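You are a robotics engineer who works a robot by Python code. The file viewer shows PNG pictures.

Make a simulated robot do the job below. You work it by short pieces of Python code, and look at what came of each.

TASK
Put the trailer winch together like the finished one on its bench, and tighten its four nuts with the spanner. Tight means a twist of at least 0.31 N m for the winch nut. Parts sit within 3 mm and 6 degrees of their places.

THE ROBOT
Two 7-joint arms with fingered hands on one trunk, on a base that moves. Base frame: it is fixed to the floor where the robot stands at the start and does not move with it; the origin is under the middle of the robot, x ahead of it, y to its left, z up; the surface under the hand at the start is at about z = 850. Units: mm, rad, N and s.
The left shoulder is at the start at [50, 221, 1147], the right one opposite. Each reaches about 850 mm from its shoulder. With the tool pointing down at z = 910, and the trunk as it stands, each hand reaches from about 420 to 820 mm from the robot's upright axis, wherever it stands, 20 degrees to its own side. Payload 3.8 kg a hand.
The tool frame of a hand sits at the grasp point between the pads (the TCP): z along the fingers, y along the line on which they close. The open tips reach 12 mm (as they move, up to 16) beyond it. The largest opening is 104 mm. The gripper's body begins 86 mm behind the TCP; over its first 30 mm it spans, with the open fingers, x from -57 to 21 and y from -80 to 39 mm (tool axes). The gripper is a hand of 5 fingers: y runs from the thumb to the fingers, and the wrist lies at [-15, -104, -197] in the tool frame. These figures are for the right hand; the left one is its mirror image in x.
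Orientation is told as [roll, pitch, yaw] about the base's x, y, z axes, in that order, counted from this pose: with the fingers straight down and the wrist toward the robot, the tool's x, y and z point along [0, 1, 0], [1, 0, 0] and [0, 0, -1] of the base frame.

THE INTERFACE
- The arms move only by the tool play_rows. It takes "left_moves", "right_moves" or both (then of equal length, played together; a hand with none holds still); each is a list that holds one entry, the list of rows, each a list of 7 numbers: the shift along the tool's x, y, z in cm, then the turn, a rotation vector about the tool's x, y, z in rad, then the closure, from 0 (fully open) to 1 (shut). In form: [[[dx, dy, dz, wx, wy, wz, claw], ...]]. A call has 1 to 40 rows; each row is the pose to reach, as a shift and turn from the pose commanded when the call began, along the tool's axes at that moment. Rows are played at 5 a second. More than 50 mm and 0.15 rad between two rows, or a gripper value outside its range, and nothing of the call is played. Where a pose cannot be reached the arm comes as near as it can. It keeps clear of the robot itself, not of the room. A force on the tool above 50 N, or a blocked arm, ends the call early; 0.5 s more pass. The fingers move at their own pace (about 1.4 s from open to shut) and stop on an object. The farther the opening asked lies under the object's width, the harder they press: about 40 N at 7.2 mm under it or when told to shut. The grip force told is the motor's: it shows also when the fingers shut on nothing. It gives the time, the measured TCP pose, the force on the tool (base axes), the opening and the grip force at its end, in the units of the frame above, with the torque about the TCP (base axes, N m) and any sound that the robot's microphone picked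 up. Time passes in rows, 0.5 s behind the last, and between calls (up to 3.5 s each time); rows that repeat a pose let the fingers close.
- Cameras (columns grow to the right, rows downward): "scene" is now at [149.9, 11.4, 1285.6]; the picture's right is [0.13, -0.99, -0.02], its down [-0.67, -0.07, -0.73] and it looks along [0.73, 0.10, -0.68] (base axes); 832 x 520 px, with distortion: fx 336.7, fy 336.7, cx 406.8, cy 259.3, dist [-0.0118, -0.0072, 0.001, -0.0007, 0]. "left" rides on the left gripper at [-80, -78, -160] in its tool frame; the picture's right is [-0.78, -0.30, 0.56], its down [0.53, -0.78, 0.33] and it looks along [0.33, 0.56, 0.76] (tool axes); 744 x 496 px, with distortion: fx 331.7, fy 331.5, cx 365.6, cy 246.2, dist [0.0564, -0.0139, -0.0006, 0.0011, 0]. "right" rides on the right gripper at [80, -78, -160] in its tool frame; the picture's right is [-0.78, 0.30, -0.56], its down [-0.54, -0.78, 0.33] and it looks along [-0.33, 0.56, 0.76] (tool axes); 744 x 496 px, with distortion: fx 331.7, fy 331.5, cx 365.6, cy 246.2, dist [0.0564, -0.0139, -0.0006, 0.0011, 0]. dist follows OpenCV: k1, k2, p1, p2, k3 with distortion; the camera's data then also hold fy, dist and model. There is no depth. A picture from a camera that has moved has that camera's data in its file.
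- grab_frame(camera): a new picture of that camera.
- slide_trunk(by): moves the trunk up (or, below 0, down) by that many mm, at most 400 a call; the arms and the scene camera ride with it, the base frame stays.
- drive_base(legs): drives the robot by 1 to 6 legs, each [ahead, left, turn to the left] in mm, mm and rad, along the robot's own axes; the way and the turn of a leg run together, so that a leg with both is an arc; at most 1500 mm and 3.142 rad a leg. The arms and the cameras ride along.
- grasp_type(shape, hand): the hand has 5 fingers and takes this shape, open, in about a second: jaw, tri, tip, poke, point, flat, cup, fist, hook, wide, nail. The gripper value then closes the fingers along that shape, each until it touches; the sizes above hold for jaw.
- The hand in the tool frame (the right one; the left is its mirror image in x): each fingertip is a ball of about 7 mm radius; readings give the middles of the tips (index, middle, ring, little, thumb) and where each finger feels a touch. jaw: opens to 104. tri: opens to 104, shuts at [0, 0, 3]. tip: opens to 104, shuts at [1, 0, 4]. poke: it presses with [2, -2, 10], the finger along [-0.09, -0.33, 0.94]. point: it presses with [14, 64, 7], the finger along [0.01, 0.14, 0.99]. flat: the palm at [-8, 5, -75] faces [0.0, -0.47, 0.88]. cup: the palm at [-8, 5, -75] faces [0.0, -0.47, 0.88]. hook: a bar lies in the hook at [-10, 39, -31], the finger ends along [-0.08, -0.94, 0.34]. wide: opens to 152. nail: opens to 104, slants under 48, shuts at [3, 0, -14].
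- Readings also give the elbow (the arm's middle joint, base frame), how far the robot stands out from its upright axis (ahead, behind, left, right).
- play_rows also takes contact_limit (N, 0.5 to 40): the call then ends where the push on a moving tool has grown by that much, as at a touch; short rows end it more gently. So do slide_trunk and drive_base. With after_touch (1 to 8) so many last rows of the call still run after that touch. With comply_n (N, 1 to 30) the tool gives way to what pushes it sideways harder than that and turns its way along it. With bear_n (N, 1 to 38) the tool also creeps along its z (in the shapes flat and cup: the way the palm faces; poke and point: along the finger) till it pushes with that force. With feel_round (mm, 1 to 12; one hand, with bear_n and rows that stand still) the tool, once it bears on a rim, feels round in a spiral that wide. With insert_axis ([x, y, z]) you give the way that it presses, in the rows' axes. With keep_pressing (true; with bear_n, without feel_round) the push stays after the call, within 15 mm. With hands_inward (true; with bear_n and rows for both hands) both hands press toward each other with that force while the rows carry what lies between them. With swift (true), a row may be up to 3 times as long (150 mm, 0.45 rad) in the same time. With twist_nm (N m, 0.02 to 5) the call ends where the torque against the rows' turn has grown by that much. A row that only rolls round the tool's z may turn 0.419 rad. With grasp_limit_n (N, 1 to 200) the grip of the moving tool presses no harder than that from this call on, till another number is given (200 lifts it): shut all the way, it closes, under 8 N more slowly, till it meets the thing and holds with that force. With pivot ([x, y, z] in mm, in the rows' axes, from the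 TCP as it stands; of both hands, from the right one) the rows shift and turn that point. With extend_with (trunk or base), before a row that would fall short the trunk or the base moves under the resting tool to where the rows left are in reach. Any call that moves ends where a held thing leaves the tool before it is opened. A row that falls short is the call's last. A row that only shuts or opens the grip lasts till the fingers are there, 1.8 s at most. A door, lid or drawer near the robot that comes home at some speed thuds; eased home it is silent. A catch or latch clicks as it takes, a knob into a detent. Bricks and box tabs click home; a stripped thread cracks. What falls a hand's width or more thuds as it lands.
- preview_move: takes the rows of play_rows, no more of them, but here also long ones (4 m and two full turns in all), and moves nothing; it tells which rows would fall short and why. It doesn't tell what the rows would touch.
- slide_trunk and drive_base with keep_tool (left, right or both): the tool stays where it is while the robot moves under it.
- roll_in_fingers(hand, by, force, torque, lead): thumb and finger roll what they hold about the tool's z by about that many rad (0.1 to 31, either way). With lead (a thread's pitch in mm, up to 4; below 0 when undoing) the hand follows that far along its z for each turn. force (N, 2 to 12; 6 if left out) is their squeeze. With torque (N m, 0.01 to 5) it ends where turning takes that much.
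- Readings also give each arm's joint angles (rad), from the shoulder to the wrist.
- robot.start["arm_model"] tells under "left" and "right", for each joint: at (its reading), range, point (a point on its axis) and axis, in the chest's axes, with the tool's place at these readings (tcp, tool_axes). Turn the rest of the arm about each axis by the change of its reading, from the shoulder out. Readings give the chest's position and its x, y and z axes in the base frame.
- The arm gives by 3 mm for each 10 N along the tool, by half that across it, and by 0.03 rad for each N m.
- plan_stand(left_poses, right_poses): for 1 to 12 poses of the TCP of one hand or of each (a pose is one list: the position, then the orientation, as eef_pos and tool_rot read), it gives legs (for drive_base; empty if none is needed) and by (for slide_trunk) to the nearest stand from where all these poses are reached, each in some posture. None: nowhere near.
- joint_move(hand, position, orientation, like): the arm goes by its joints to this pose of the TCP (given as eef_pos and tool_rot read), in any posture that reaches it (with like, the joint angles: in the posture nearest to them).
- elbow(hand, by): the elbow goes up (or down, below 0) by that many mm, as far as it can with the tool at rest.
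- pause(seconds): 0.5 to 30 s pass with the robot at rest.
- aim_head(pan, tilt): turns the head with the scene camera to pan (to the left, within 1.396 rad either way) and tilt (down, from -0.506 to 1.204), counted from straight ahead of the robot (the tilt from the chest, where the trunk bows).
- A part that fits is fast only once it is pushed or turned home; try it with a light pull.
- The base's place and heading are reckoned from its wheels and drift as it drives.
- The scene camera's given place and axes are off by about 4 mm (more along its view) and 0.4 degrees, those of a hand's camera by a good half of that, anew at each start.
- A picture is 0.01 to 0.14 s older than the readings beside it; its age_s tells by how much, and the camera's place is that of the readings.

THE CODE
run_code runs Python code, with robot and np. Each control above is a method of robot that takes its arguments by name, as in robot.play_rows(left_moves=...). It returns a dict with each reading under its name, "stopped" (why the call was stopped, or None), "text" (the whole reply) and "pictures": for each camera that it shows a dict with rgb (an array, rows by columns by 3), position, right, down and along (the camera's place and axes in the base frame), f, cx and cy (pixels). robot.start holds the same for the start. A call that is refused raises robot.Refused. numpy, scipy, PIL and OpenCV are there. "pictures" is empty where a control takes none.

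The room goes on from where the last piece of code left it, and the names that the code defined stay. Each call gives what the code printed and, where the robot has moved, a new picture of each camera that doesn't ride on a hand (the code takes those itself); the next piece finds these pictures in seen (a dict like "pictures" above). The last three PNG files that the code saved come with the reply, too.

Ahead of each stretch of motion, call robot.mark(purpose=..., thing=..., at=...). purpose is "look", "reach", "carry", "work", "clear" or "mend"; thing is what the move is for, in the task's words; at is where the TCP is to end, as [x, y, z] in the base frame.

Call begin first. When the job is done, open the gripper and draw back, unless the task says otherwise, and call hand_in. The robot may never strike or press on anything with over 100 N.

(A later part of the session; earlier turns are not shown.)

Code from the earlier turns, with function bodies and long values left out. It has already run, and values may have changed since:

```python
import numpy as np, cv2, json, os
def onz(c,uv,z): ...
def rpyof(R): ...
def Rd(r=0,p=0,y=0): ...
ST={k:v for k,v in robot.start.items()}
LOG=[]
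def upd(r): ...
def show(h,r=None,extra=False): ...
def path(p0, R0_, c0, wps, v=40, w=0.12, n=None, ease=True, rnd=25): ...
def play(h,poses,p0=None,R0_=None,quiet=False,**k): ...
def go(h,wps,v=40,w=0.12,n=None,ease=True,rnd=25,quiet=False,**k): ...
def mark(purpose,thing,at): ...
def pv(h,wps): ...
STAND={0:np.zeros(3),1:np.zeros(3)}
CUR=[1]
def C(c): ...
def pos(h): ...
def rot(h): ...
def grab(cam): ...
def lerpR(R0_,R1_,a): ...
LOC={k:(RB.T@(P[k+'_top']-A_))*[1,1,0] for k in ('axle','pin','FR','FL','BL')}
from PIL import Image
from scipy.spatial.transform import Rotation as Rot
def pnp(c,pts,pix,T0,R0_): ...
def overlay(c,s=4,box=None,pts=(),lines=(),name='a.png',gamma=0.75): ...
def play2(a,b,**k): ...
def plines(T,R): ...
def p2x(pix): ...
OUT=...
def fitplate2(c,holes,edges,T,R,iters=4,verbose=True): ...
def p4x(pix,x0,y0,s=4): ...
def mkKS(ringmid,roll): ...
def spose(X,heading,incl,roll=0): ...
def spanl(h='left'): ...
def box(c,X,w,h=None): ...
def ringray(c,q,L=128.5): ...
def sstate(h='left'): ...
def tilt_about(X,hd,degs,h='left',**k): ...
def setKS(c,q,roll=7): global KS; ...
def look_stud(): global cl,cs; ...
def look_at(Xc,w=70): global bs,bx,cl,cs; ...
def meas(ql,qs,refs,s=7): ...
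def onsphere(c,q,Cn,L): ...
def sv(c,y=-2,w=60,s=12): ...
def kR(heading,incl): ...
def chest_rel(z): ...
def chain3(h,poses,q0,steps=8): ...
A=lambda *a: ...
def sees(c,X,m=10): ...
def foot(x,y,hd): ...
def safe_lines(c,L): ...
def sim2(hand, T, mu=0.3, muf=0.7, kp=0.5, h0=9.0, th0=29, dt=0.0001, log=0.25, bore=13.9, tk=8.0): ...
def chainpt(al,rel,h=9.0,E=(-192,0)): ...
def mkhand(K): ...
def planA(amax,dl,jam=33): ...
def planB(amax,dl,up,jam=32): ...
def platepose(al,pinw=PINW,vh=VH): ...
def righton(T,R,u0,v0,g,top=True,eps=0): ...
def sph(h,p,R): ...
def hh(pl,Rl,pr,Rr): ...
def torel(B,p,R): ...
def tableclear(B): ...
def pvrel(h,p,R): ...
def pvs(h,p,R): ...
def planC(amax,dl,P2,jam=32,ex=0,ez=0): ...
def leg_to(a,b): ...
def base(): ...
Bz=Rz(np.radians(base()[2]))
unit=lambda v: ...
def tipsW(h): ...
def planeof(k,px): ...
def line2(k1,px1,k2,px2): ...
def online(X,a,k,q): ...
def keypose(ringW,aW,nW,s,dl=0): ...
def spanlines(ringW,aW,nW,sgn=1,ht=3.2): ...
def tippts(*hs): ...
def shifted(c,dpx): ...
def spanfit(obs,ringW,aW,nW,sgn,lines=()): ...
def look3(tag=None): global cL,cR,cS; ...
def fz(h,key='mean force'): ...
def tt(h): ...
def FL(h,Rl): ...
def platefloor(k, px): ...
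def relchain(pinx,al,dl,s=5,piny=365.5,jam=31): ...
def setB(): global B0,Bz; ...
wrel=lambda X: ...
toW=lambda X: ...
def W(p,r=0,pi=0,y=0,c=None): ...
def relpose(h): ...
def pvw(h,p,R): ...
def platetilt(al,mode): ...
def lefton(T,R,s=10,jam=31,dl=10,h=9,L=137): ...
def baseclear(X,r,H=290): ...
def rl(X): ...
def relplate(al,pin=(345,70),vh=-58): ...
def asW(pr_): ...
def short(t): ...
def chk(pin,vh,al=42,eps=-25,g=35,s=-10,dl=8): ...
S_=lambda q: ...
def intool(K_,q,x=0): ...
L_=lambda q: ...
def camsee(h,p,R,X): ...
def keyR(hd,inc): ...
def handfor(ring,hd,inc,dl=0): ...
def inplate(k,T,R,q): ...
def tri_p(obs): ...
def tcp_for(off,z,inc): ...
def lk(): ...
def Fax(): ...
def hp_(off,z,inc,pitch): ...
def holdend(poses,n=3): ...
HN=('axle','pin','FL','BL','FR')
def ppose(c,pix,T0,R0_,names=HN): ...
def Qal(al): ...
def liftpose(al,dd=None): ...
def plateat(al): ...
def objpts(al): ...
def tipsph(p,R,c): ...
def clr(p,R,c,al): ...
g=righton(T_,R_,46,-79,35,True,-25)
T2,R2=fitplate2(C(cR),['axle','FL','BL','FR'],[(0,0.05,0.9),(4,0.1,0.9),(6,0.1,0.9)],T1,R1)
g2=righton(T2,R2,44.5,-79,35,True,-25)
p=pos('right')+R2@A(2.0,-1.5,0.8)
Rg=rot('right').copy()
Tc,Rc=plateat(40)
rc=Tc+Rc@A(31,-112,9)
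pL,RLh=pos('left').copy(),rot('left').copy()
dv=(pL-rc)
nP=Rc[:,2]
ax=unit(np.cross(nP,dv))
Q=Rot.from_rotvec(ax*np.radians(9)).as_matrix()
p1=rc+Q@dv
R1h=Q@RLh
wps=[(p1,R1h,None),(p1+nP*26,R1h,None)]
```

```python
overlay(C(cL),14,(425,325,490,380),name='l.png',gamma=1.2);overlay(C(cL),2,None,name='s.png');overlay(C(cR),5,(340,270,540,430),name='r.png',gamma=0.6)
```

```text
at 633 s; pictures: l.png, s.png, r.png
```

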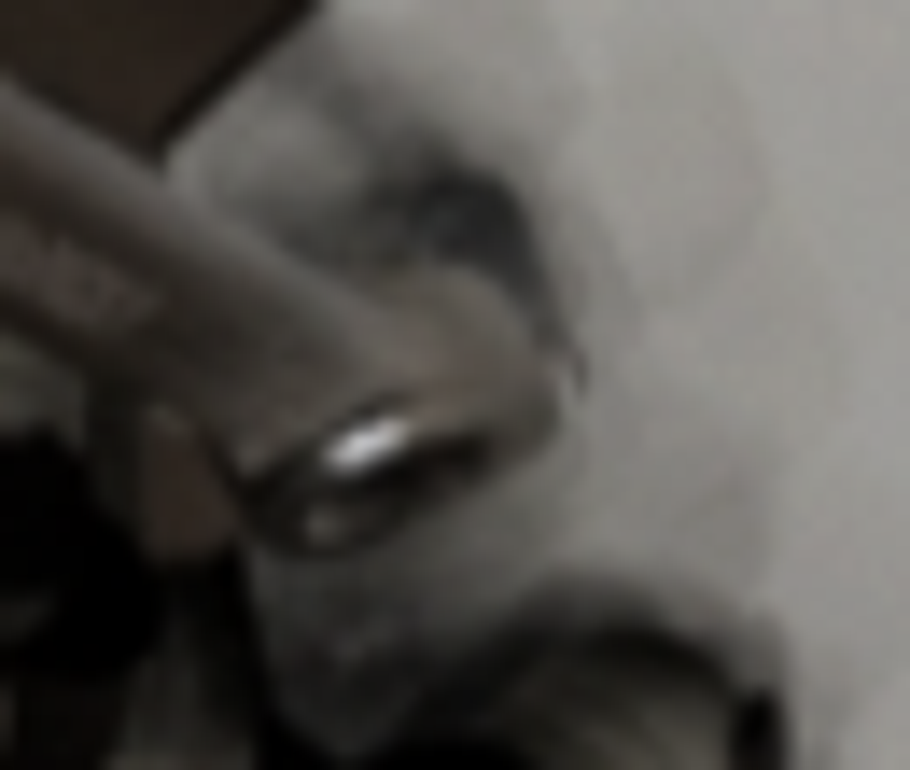

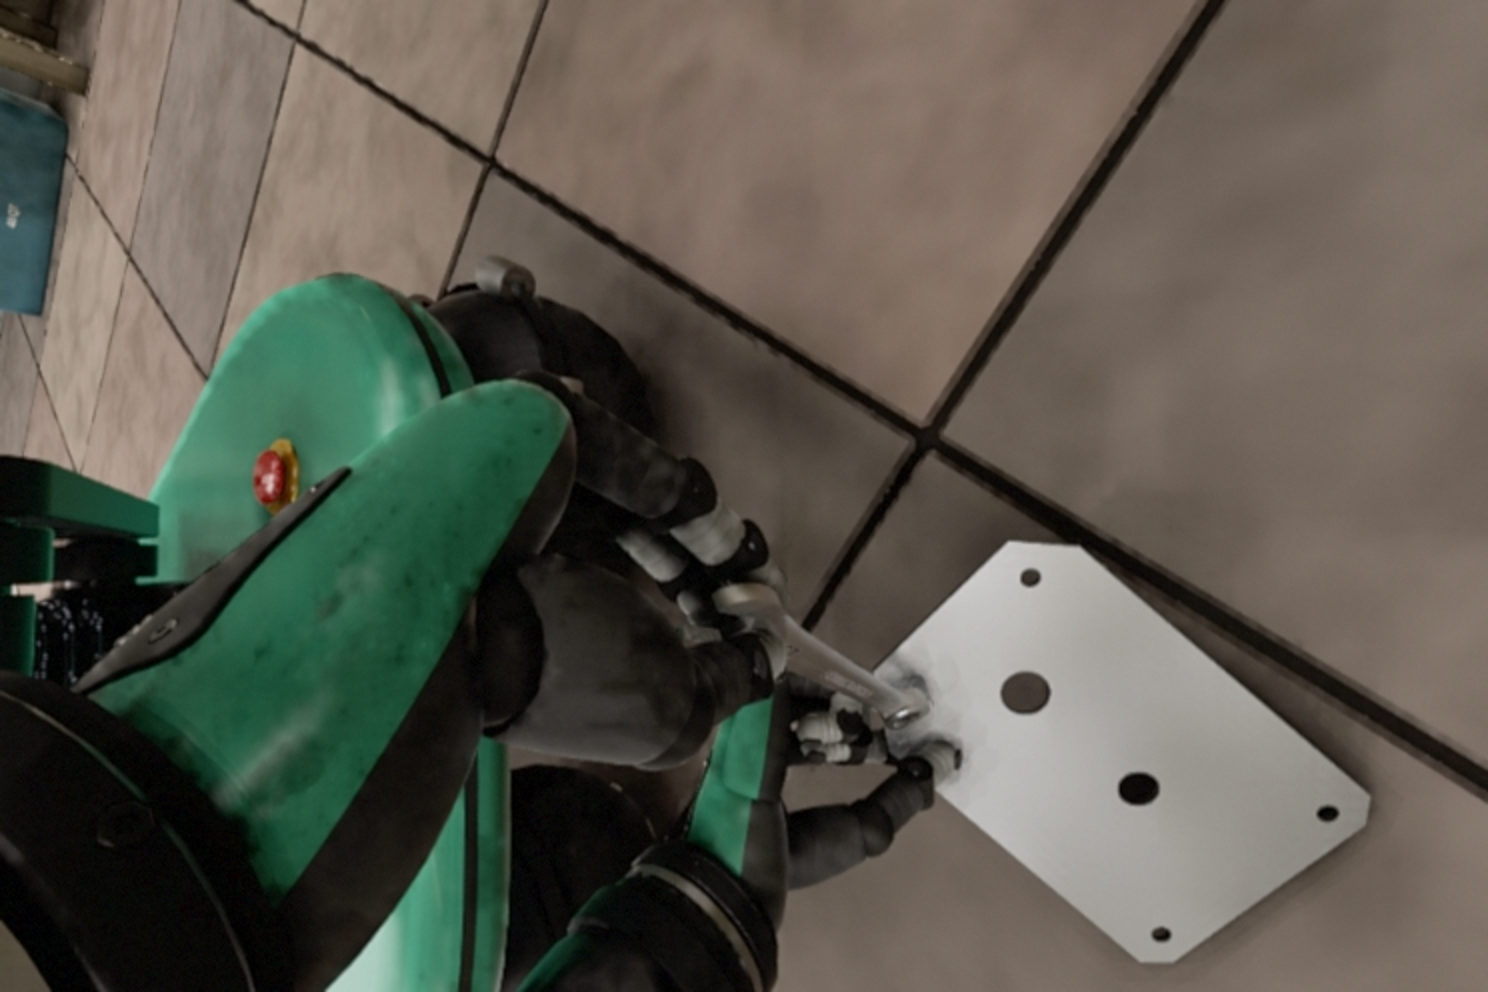

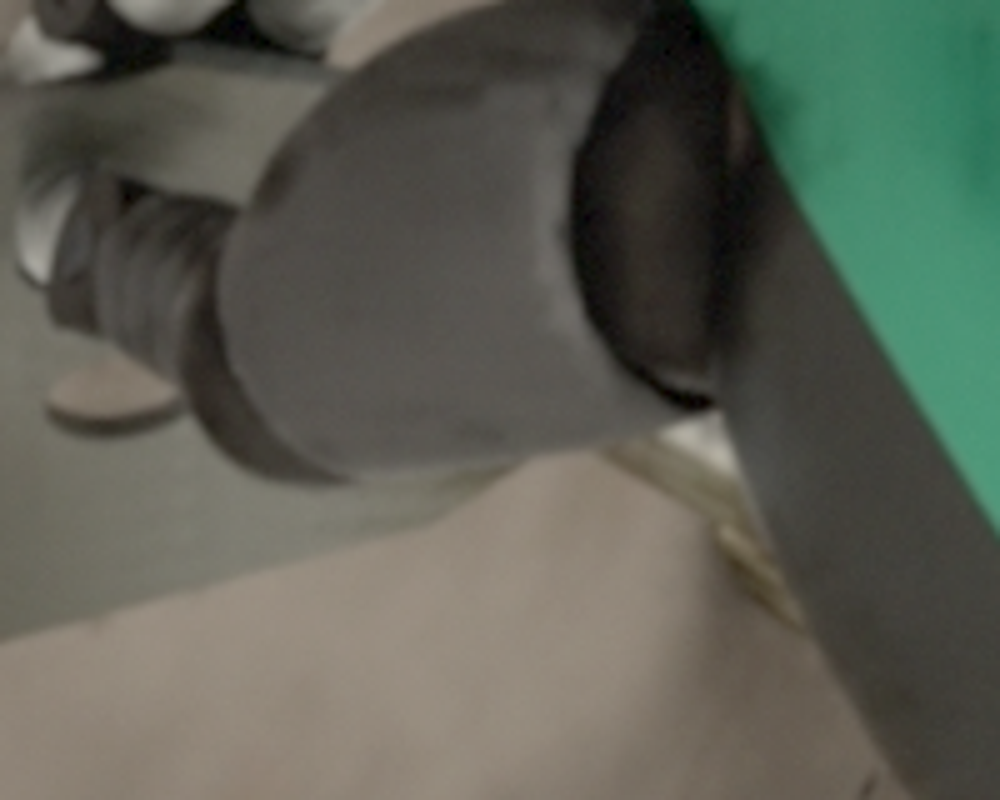

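```python
T1,R1=ppose(cL,p2x([(1139,788),(1025,692),(1328,813),(1161,934),(1031,577)]),T2,R2)
T3,R3=fitplate2(C(cL),list(HN),[(0,0.05,0.6),(2,0.3,0.9),(4,0.1,0.9),(6,0.1,0.9)],T1,R1)
T1r,R1r=ppose(cR,p2x([(539,755),(727,701),(442,847),(262,753)]),T3,R3,names=HN[:4])
print('tips in plate (L)',((tipsW('right')-T3)@R3).round(1)[[0,1,4]],'(R)',((tipsW('right')-T1r)@R1r).round(1)[[0,1,4]])
print('hand axes in plate',(R3.T@rot('right')).round(2))
print('corner z',((T3+(OUT-A(0,0,4))@R3.T)[:,2]).round(1))
```

```text
res 0.36 pin rel [417.8   8.1 119.8] alpha 31.9 roll 9.7 vh 313.6 edge z 19.0 0.5
plate [-107.14  536.65   55.47] [-32.39  -9.63 179.85] rms 0.12 [('axle', 48), ('pin', 48), ('FL', 48), ('BL', 48), ('FR', 48)] [(0, 24), (2, 24), (4, 24), (6, 22)]
res 1.07 pin rel [418.5   8.6 119.8] alpha 32.3 roll 9.1 vh 313.7 edge z 17.6 0.1
tips in plate (L) [[ 56.  -78.  -10.4]
 [ 40.1 -91.1  -9.6]
 [ 47.2 -80.2   4. ]] (R) [[ 57.4 -78.  -10.2]
 [ 41.5 -91.   -9.6]
 [ 48.6 -80.3   4.1]]
hand axes in plate [[ 0.79  0.05 -0.61]
 [ 0.56 -0.47  0.68]
 [-0.25 -0.88 -0.4 ]]
corner z [ 26.  113.4 127.  112.3  96.5   3.8   0.5  19.   26. ]
at 633 s; pictures: none, as the robot has not moved
```

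```python
K=T3+R3@A(-55.5,80.3,-4); pR,RRh=pos('right').copy(),rot('right').copy(); Pn=pR+RRh@A(0,0,3)
dK=unit(Pn-K); axK=np.cross(dK,A(0,0,1)); angK=np.arccos(dK[2]); axK=unit(axK); print(wrel(K).round(1),np.degrees(angK),np.linalg.norm(Pn-K))
zt=unit(R3@A(-47.5,57.2,0)); yt=-R3[:,2]; Ral=np.array([np.cross(yt,zt),yt,zt]).T
def standpose(f):
    Q=Rot.from_rotvec(axK*angK*f).as_matrix(); R=Q@lerpR(RRh,Ral,min(1,f*1.0)); return K+Q@(Pn-K)-R@A(0,0,3),R
for f in (0,.25,.5,.75,1): print(wrel(standpose(f)[0]).round(1),np.degrees(rpyof(Bz.T@standpose(f)[1])).round(1))
print(short(pv('right',[standpose(f) for f in np.linspace(.1,1,10)])))
print(relpose('left'))
Lw=[asW((A(425,90,335),Rd(4,10,115))),asW((A(420,230,380),Rd(0,5,100)))]
print(short(pv('left',Lw)))
```

```text
[577.  -61.5   0.5] 57.00273538590218 192.51807594999585
[418.2 -23.9 107.7] [-24.8  28.3 142.5]
[448.5 -31.1 144.5] [-18.6  22.1 146.5]
[486.6 -40.2 172.5] [-13.6  15.3 150.1]
[530.3 -50.7 190. ] [ -9.8   8.2 153.5]
[576.8 -61.8 196. ] [ -7.1   0.7 156.6]
right : row 6, 7, 8, 9, 10 (row 6: the arm is stretched; short by 8.0 mm and 0.017 rad; no clear posture reaches the last pose from here; it does with the base 212.0 mm ahead and 212.0 to the left)
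(array([431.9,  56. , 280.1]), array([  9.5,  14.5, 120.7]))
every row is in reach
at 633 s; pictures: scene
```

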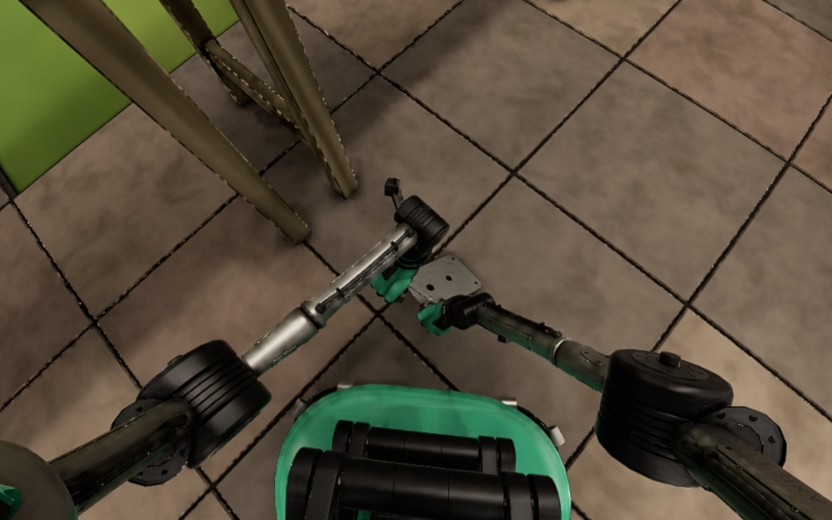

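```python
hK=unit(A(*(K-Pn)[:2],0))
def standpose2(f,psi=0,dz=0):
    Q=Rot.from_rotvec(axK*angK*f).as_matrix(); R=Q@lerpR(RRh,Ral,min(1,f*1.0)); X=K+Q@(Pn-K)
    X0=K+Rot.from_rotvec(axK*angK*min(f,0.4)).as_matrix()@(Pn-K)
    X=A(X0[0],X0[1],X[2]+dz); ln=Q@dK
    R=Rot.from_rotvec(ln*np.radians(psi)).as_matrix()@R
    return X-R@A(0,0,3),R
seq=[standpose2(.15),standpose2(.3),standpose2(.45,-3),standpose2(.6,-8),standpose2(.75,-15),standpose2(.9,-22,1),standpose2(1,-28,12)]
for s_ in seq: print(wrel(s_[0]).round(1),np.degrees(rpyof(Bz.T@s_[1])).round(1))
print(short(pv('right',seq+[asW((A(460,-60,260),Rd(0,0,110))),asW((A(450,-120,450),Rd(0,0,60)))])))
```

```text
[435.3 -28.  130.7] [-21.   24.6 144.9]
[455.6 -32.8 150.8] [-17.6  20.7 147.2]
[470.6 -36.4 167.6] [-16.1  16.2 146.4]
[470.8 -36.5 180.8] [-15.   11.5 143.5]
[471.1 -36.5 190. ] [-13.3   6.9 138.5]
[471.3 -36.4 196. ] [-10.    2.9 133.4]
[471.5 -36.4 208. ] [ -7.1   0.7 128.6]
every row is in reach
at 633 s; pictures: scene
```

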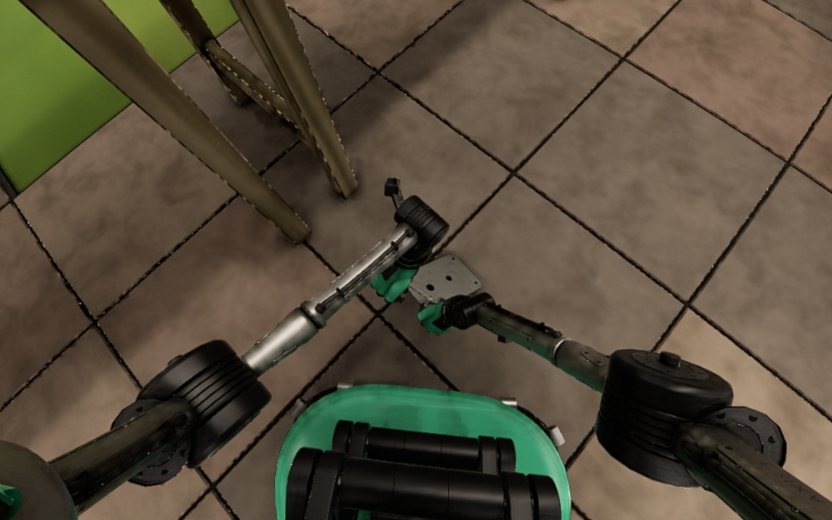

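```python
def spanpts(p,R,ring=A(0,-12,143)): return p+np.linspace(A(0,-1,3),ring,12)@R.T
def sclr(p,R,pr,Rr):
    a,ra=sph('right',pr,Rr); X=spanpts(p,R); return round((np.linalg.norm(a[:,None]-X[None],axis=2)-ra[:,None]).min()-8)
print(wrel(spanpts(pos('left'),rot('left'))[-1]).round(), wrel(sph('right',pR,RRh)[0][14:]).round())
Lw=[asW((A(470,95,320),Rd(5,12,118))),asW((A(450,240,370),Rd(0,5,105)))]
a=path(pos('left'),rot('left'),1,[(*w,1) for w in Lw],v=14,n=30)
b=[(pR,RRh,1)]*5+path(pR,RRh,1,[(*s_,1) for s_ in seq],v=7,w=0.05,n=25,rnd=3)
print([sclr(x[0],x[1],y[0],y[1]) for x,y in zip(a,b)]); print([round(hh(x[0],x[1],y[0],y[1])) for x,y in zip(a,b)])
print(play2(a,b,dry=True)[:200])
```

```text
[436.   4. 147.] [[ 407.  -55.  184.]
 [ 376.  -25.  201.]
 [ 379.  -51.  251.]
 [ 379.  -81.  320.]
 [ 346. -144.  243.]
 [ 358. -119.  267.]]
[14, 18, 24, 31, 39, 44, 46, 49, 52, 54, 57, 60, 63, 67, 72, 78, 86, 94, 102, 110, 119, 128, 136, 145, 154, 163, 172, 181, 186, 189]
[65, 70, 77, 84, 91, 96, 100, 104, 108, 114, 119, 123, 127, 130, 135, 140, 146, 152, 157, 161, 166, 172, 178, 183, 189, 195, 201, 206, 209, 211]
every row is in reach
left fingertips at the last pose, as now bent (base frame): [[68.0, 780.0, 363.0], [52.0, 788.0, 364.0], [36.0, 792.0, 434.0], [25.0, 797.0, 439.0], [53.0, 770.0, 365.0]]
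right f
at 633 s; pictures: scene
```

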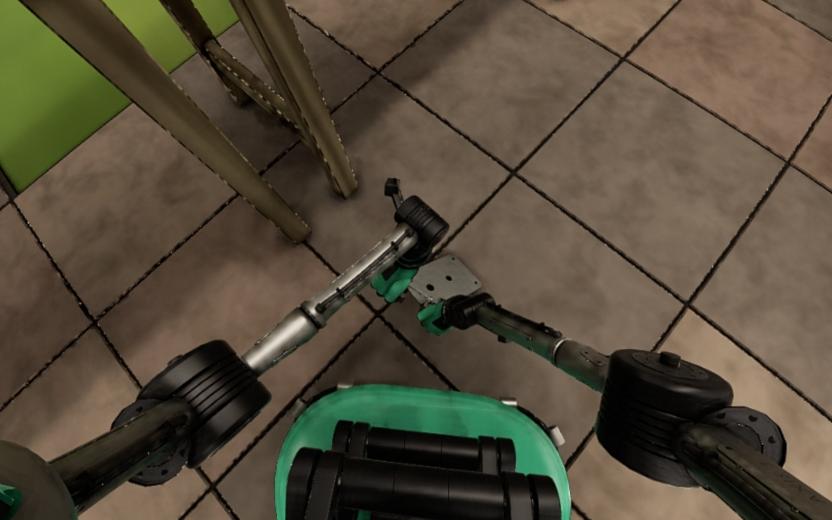

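```python
k=C(cS); foot=onz(k,(302,238),0); print('leg foot rel',wrel(foot).round(), wrel(onz(k,(347,193),0)).round())
print(wrel(sph('left',*Lw[1])[0][15:]).round())
```

```text
leg foot rel [601. 401.   0.] [760. 285.   0.]
[[435. 230. 471.]
 [447. 195. 514.]
 [458. 153. 575.]
 [544. 199. 536.]
 [512. 184. 547.]]
at 633 s; pictures: none, as the robot has not moved
```

```python
a=path(pos('left'),rot('left'),1,[(*w,1) for w in Lw],v=14,n=24); a=holdend(a,10)
b=holdend([(pR,RRh,1)]*6+path(pR,RRh,1,[(*s_,1) for s_ in seq],v=7,w=0.05,n=25,rnd=3),3)
mark('mend','top plate',seq[-1][0]); play2(a,b)
look3(); overlay(C(cR),2,None,pts=tippts('right'),name='r.png');overlay(C(cL),2,None,pts=tippts('right'),name='l.png')
```

```text
left t 640.0 pos [57.1, 778.2, 367.1] rot [ 0.2  5.5 61.6] F [-1.2, 1.2, 0.7] T [-0.01, -0.03, -0.03] w 2.4 g 11.1 stopped None
   | left_mean force: [-0.18, 0.25, -0.19]
   | left_touch: [[-7.7, 1.9, 3.4], [9.7, 0.7, 2.9], -, -, [0.0, -3.7, 3.7]]
   | right_mean force: [0.1, -0.18, -7.74]
   | right_touch: [[8.0, 1.4, 4.0], [-9.2, -0.3, 1.9], -, -, [-0.3, -3.0, 3.2]]
   | left joints allow a turn about the tool's z of: [2.443, -0.349]
   | right joints allow a turn about the tool's z of: [1.047, -0.349]
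right t 640.0 pos [-117.6, 561.4, 207.4] rot [-7.3  0.5 85.3] F [0.0, 0.0, -7.6] T [0.03, 0.0, -0.03] w 0.9 g 14.9 stopped None
   | left_mean force: [-0.18, 0.25, -0.19]
   | left_touch: [[-7.7, 1.9, 3.4], [9.7, 0.7, 2.9], -, -, [0.0, -3.7, 3.7]]
   | right_mean force: [0.1, -0.18, -7.74]
   | right_touch: [[8.0, 1.4, 4.0], [-9.2, -0.3, 1.9], -, -, [-0.3, -3.0, 3.2]]
   | left joints allow a turn about the tool's z of: [2.443, -0.349]
   | right joints allow a turn about the tool's z of: [1.047, -0.349]
at 640 s; pictures: scene, r.png, l.png
```

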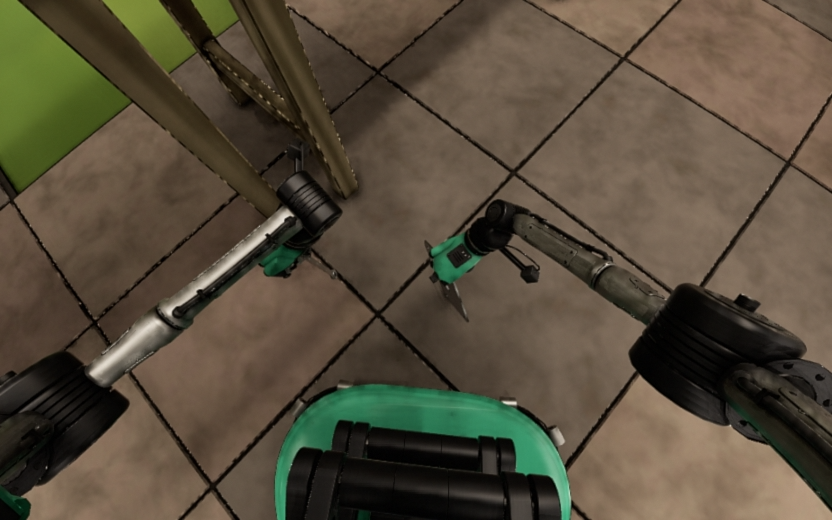

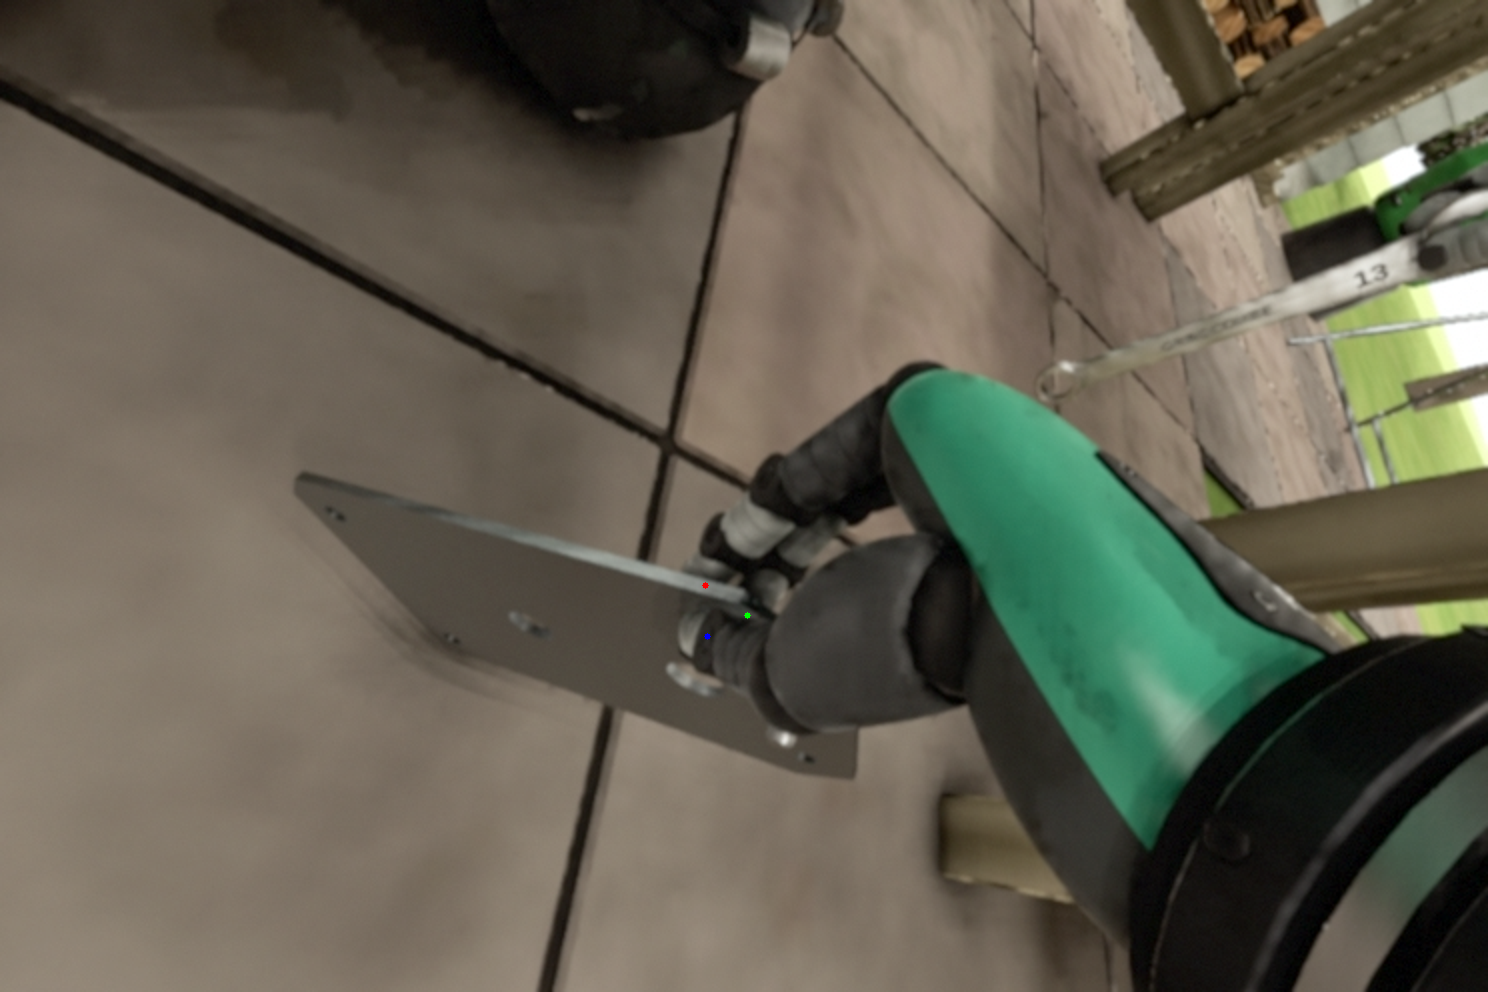

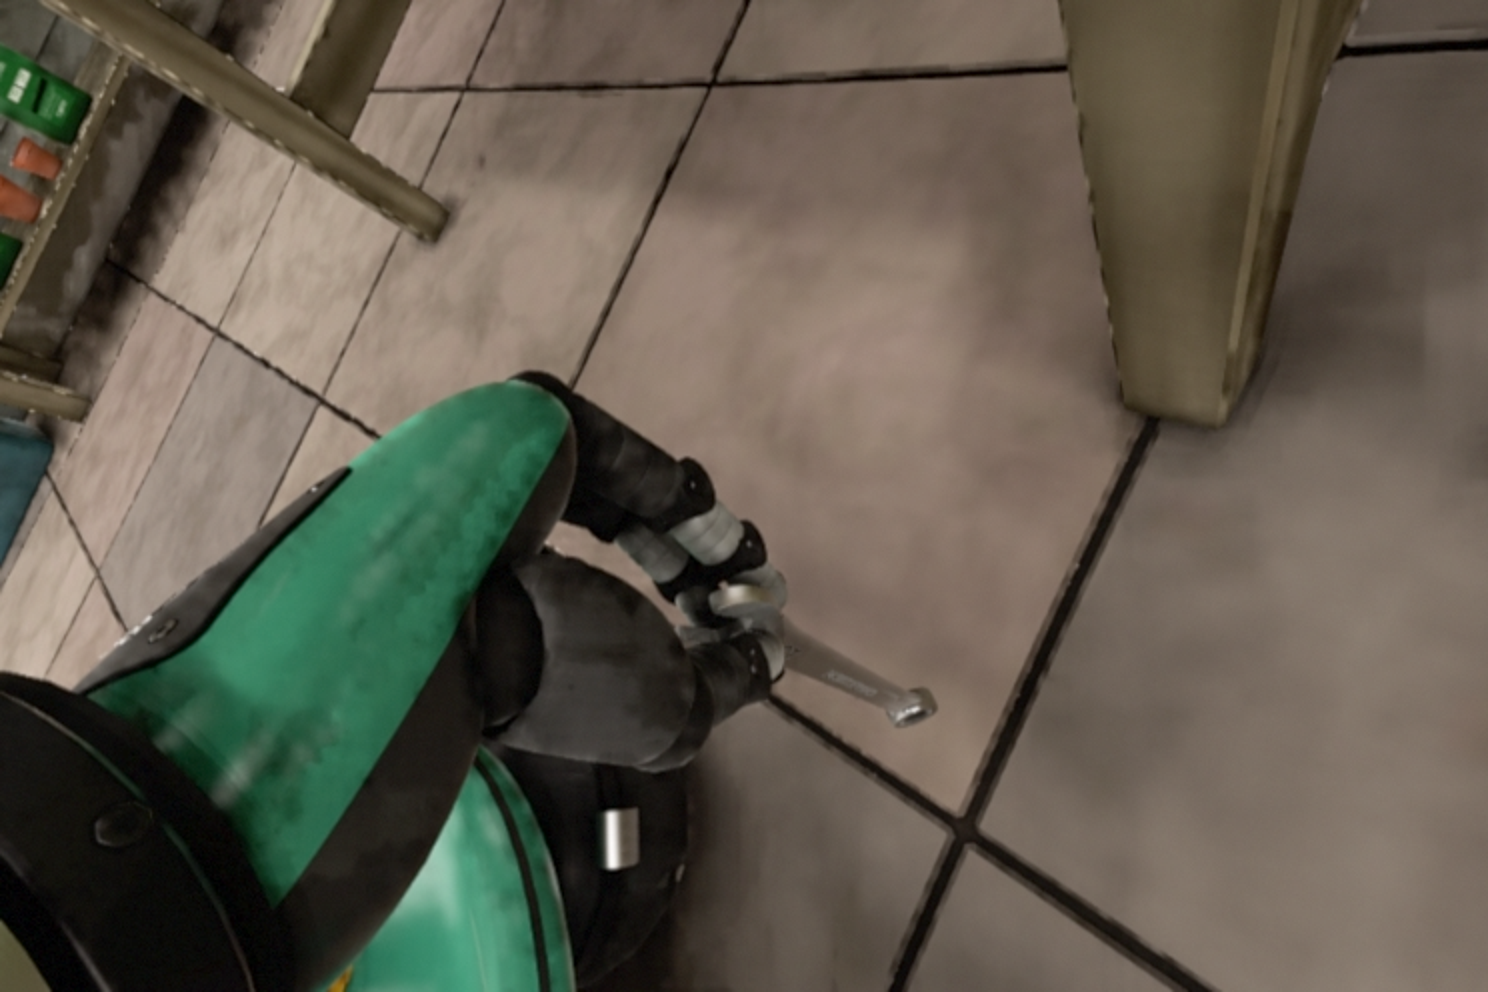

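```python
cR0=cR
r=upd(robot.pause(seconds=3)); show('right',r,True)
cR=grab('right')
def plateimg(c): return np.array(Image.fromarray((255*(c['rgb'][220:410,130:450]/255.)**0.6).astype(np.uint8)).resize((1280,760),Image.BICUBIC))
Image.fromarray(np.vstack([plateimg(cR0),plateimg(cR)])).save('r.png')
```

```text
right t 643.0 pos [-117.9, 561.3, 207.2] rot [-7.1  0.6 85.3] F [0.2, 0.5, -7.3] T [-0.01, -0.03, -0.02] w 1.9 g 14.6 stopped None
   | left_mean force: [-0.15, 0.03, 0.01]
   | left_touch: [[-8.7, 1.3, 4.4], [8.5, 2.3, 3.3], -, -, [0.6, -3.4, 2.5]]
   | right_mean force: [0.03, -0.04, -8.1]
   | right_touch: [[6.8, 0.9, 3.8], [-9.1, 1.0, 3.6], -, -, [-1.0, -3.2, 2.1]]
   tips [[6.5, 6.2, 4.1], [-9.2, 6.1, 3.3], [-24.2, -4.2, -65.6], [-36.9, -6.2, -70.8], [-0.4, -7.8, 1.6]] q [1.115, 0.169, -1.248, 0.681, 1.587, -0.995, -2.155]
at 643 s; pictures: scene, r.png
```

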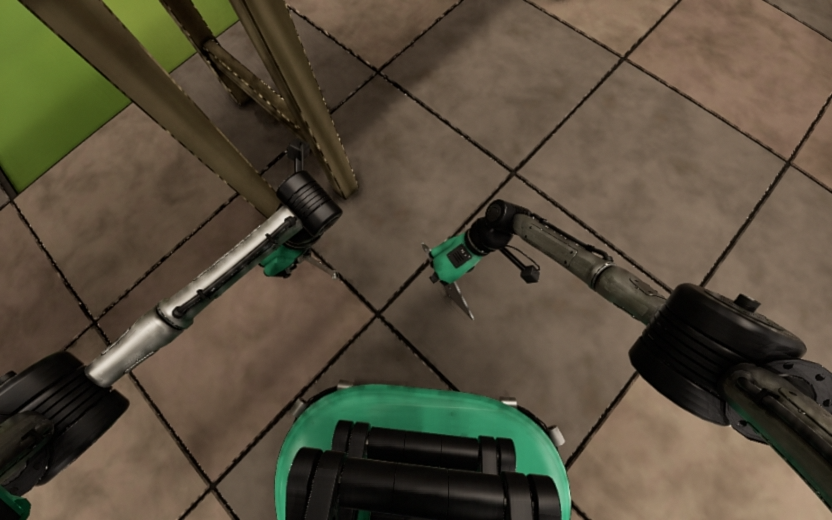

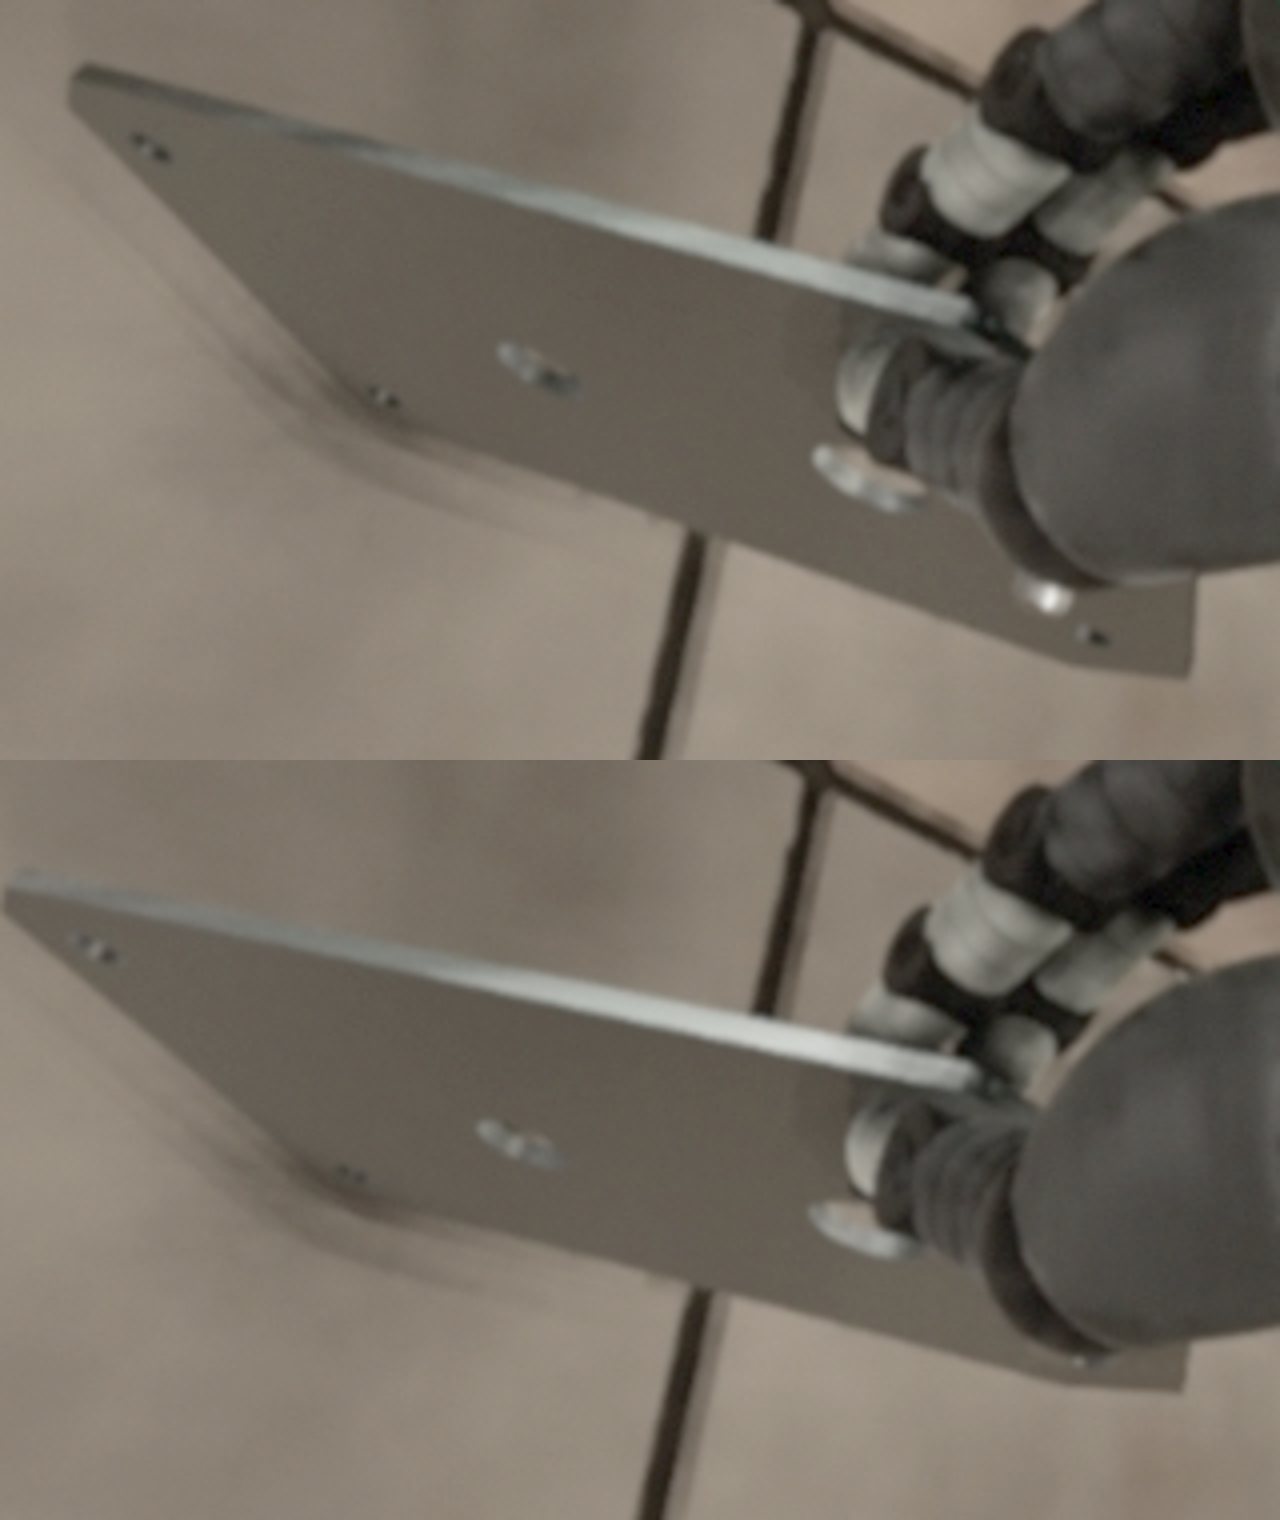

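```python
def hangguess(h='right'):
    R=rot(h); zt=unit(A(-47.5,57.2,0)); yt=A(0,0,-1.); M=np.array([np.cross(yt,zt),yt,zt]).T
    Rp=R@M.T; return pos(h)+R@A(0,0,3)-Rp@A(47.5,-81,-2),Rp
def hfit(c,pts,pix,h='right'):
    T,R,res=pnp(C(c),pts,pix,*hangguess(h)); P_=(pos(h)+rot(h)@A(0,0,3)-T)@R
    print('res',np.abs(res).max().round(2),'pinch in plate',P_.round(1),'down in plate',(-R[2]).round(3),'hand y in plate',(rot(h)[:,1]@R).round(2)); return T,R
ptsA=[LOC['BL'],LOC['axle'],LOC['FL'],LOC['pin'],LOC['FR'],OUT[3],OUT[4],OUT[1]]
Ta,Ra=hfit(cR0,ptsA,p4x([(152,148),(538,370),(382,396),(868,478),(1092,636),(1190,678),(1075,665),(965,325)],130,220))
ptsB=ptsA[:4]+ptsA[5:]
Tb,Rb=hfit(cR,ptsB,p4x([(92,188),(519,383),(350,414),(868,470),(1183,632),(1068,625),(970,333)],130,220))
overlay(C(cR),4,(120,220,450,410),lines=plines(Tb,Rb),pts=tippts('right'),name='r.png',gamma=0.6)
print(((tipsW('right')-Tb)@Rb).round(1)[[0,1,4]])
```

```text
res 1.58 pinch in plate [ 51.5 -84.9  -1.9] down in plate [-0.64  0.77  0.01] hand y in plate [ 0.04  0.06 -1.  ]
res 1.14 pinch in plate [ 52.3 -84.9  -2.2] down in plate [-0.66  0.75 -0.01] hand y in plate [-0.02 -0.02 -1.  ]
[[ 55.7 -79.4  -8.5]
 [ 45.9 -91.7  -8. ]
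 [ 53.3 -85.9   5.6]]
at 643 s; pictures: r.png
```

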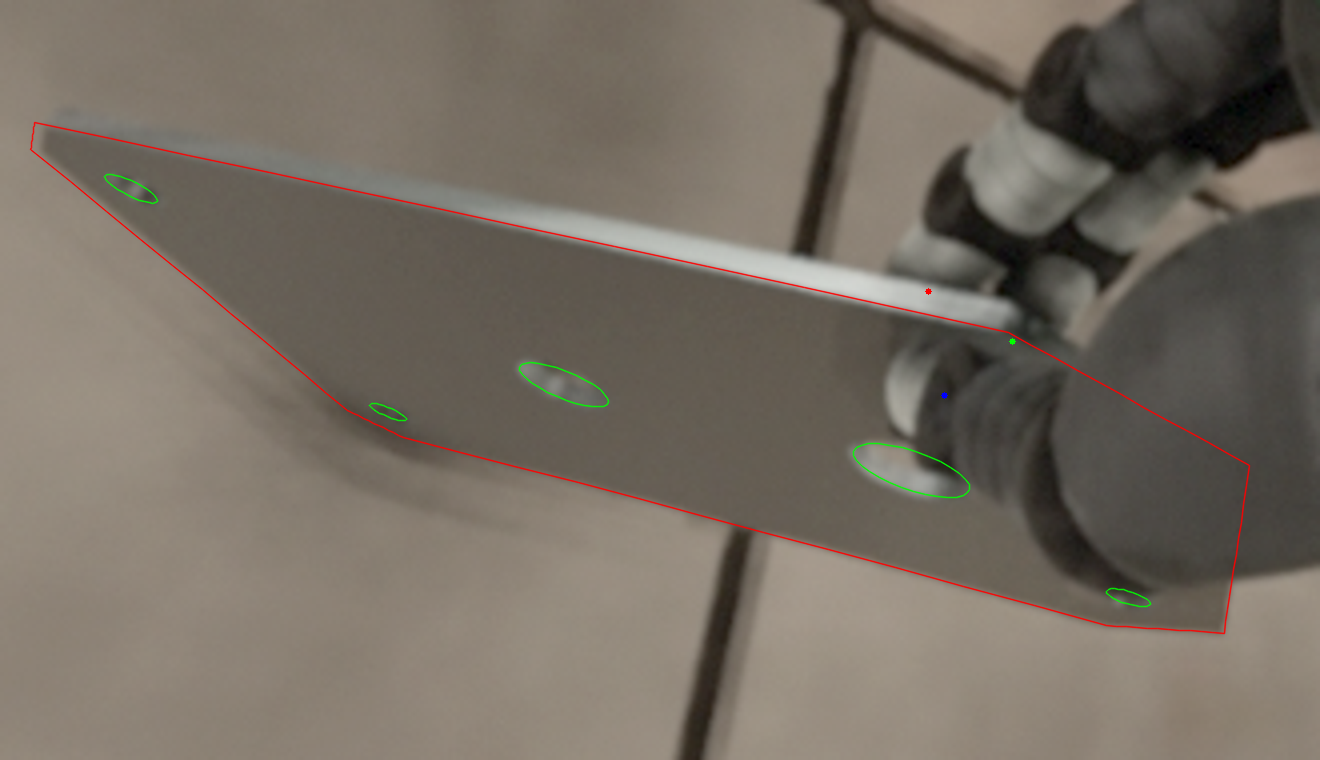

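```python
last=None
for r in LOG:
    b=r.get('robot x, y, heading')
    if b is not None and (last is None or np.abs(np.array(b)-last)[:2].max()>8 or abs(b[2]-last[2])>0.02):
        print(r.get('time'),b,r.get('stands out'),r.get('chest position')); last=np.array(b)
print(STAND,CUR)
```

```text
2.5 [-1.9, -1.5, 0.0] [789.0, 316.0, 479.0, 438.0] [10.6, 0.3, 1152.4]
36.9 [103.0, 1.4, -0.001] [767.0, 356.0, 544.0, 410.0] [117.8, 1.3, 1151.5]
45.6 [0.4, 0.1, 0.002] [722.0, 317.0, 544.0, 402.0] [13.3, 0.2, 1150.4]
239.6 [9.5, 11.7, 0.158] [680.0, 339.0, 577.0, 472.0] [-8.2, 11.2, 1253.0]
249.3 [11.0, 102.0, 1.051] [680.0, 370.0, 348.0, 473.0] [1.7, 86.7, 1253.0]
291.4 [-4.5, -0.1, 0.0] [550.0, 319.0, 561.0, 570.0] [-18.7, 0.7, 1252.9]
334.3 [-0.5, 102.9, 0.002] [462.0, 319.0, 580.0, 411.0] [-17.5, 104.8, 1248.6]
500.0 [-421.4, 1033.5, -1.727] [596.0, 382.0, 404.0, 581.0] [-419.3, 1047.3, 1246.6]
584.5 [-434.0, 914.8, -0.765] [487.0, 376.0, 448.0, 413.0] [-351.4, 831.9, 887.9]
{0: array([0., 0., 0.]), 1: array([ 0.36, -0.68,  0.  ]), 2: array([ 0.48, -0.37, -0.  ]), 3: array([ 0.48, -0.37, -0.  ]), 4: array([-0.02, -0.37, -0.  ]), 5: array([-0.02, -0.37, -0.  ]), 6: array([0., 0., 0.])} [6]
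at 643 s; pictures: none, as the robot has not moved
```

```python
print(wrel(ST['left_elbow']).round(),wrel(ST['right_elbow']).round())
LG=np.array(leg_to(base(),(-360,103,0))); print(LG)
cR0=cR
mark('mend','top plate',A(-360+471,103-36,207))
r=upd(robot.drive_base(legs=[list(LG/3)],contact_limit=15)); setB(); show('right',r,True); print(base())
look3(); Image.fromarray(np.vstack([plateimg(cR0),plateimg(cR)])).save('r.png')
```

```text
[204. 362. 614.] [ 318. -246.  625.]
[ 380.91 -743.61    0.77]
right t 649.0 pos [-85.3, 383.7, 208.6] rot [-7.2  0.5 99.4] F [-0.3, -0.2, -8.0] T [-0.01, -0.01, 0.0] w 0.0 g 14.8 stopped None
   | left_touch: [[-8.0, 2.4, 3.6], [9.3, 1.7, 3.0], -, -, [0.5, -4.5, 2.6]]
   | right_touch: [[7.8, 1.1, 3.2], [-8.5, 2.4, 3.2], -, -, [0.8, -2.4, 2.6]]
   tips [[7.8, 6.3, 3.5], [-8.0, 7.0, 3.7], [-24.2, -4.2, -65.6], [-36.9, -6.2, -70.8], [0.6, -8.3, 3.4]] q [1.114, 0.173, -1.244, 0.684, 1.588, -0.991, -2.15]
[-482.1   643.4   -29.11]
at 649 s; pictures: scene, r.png
```

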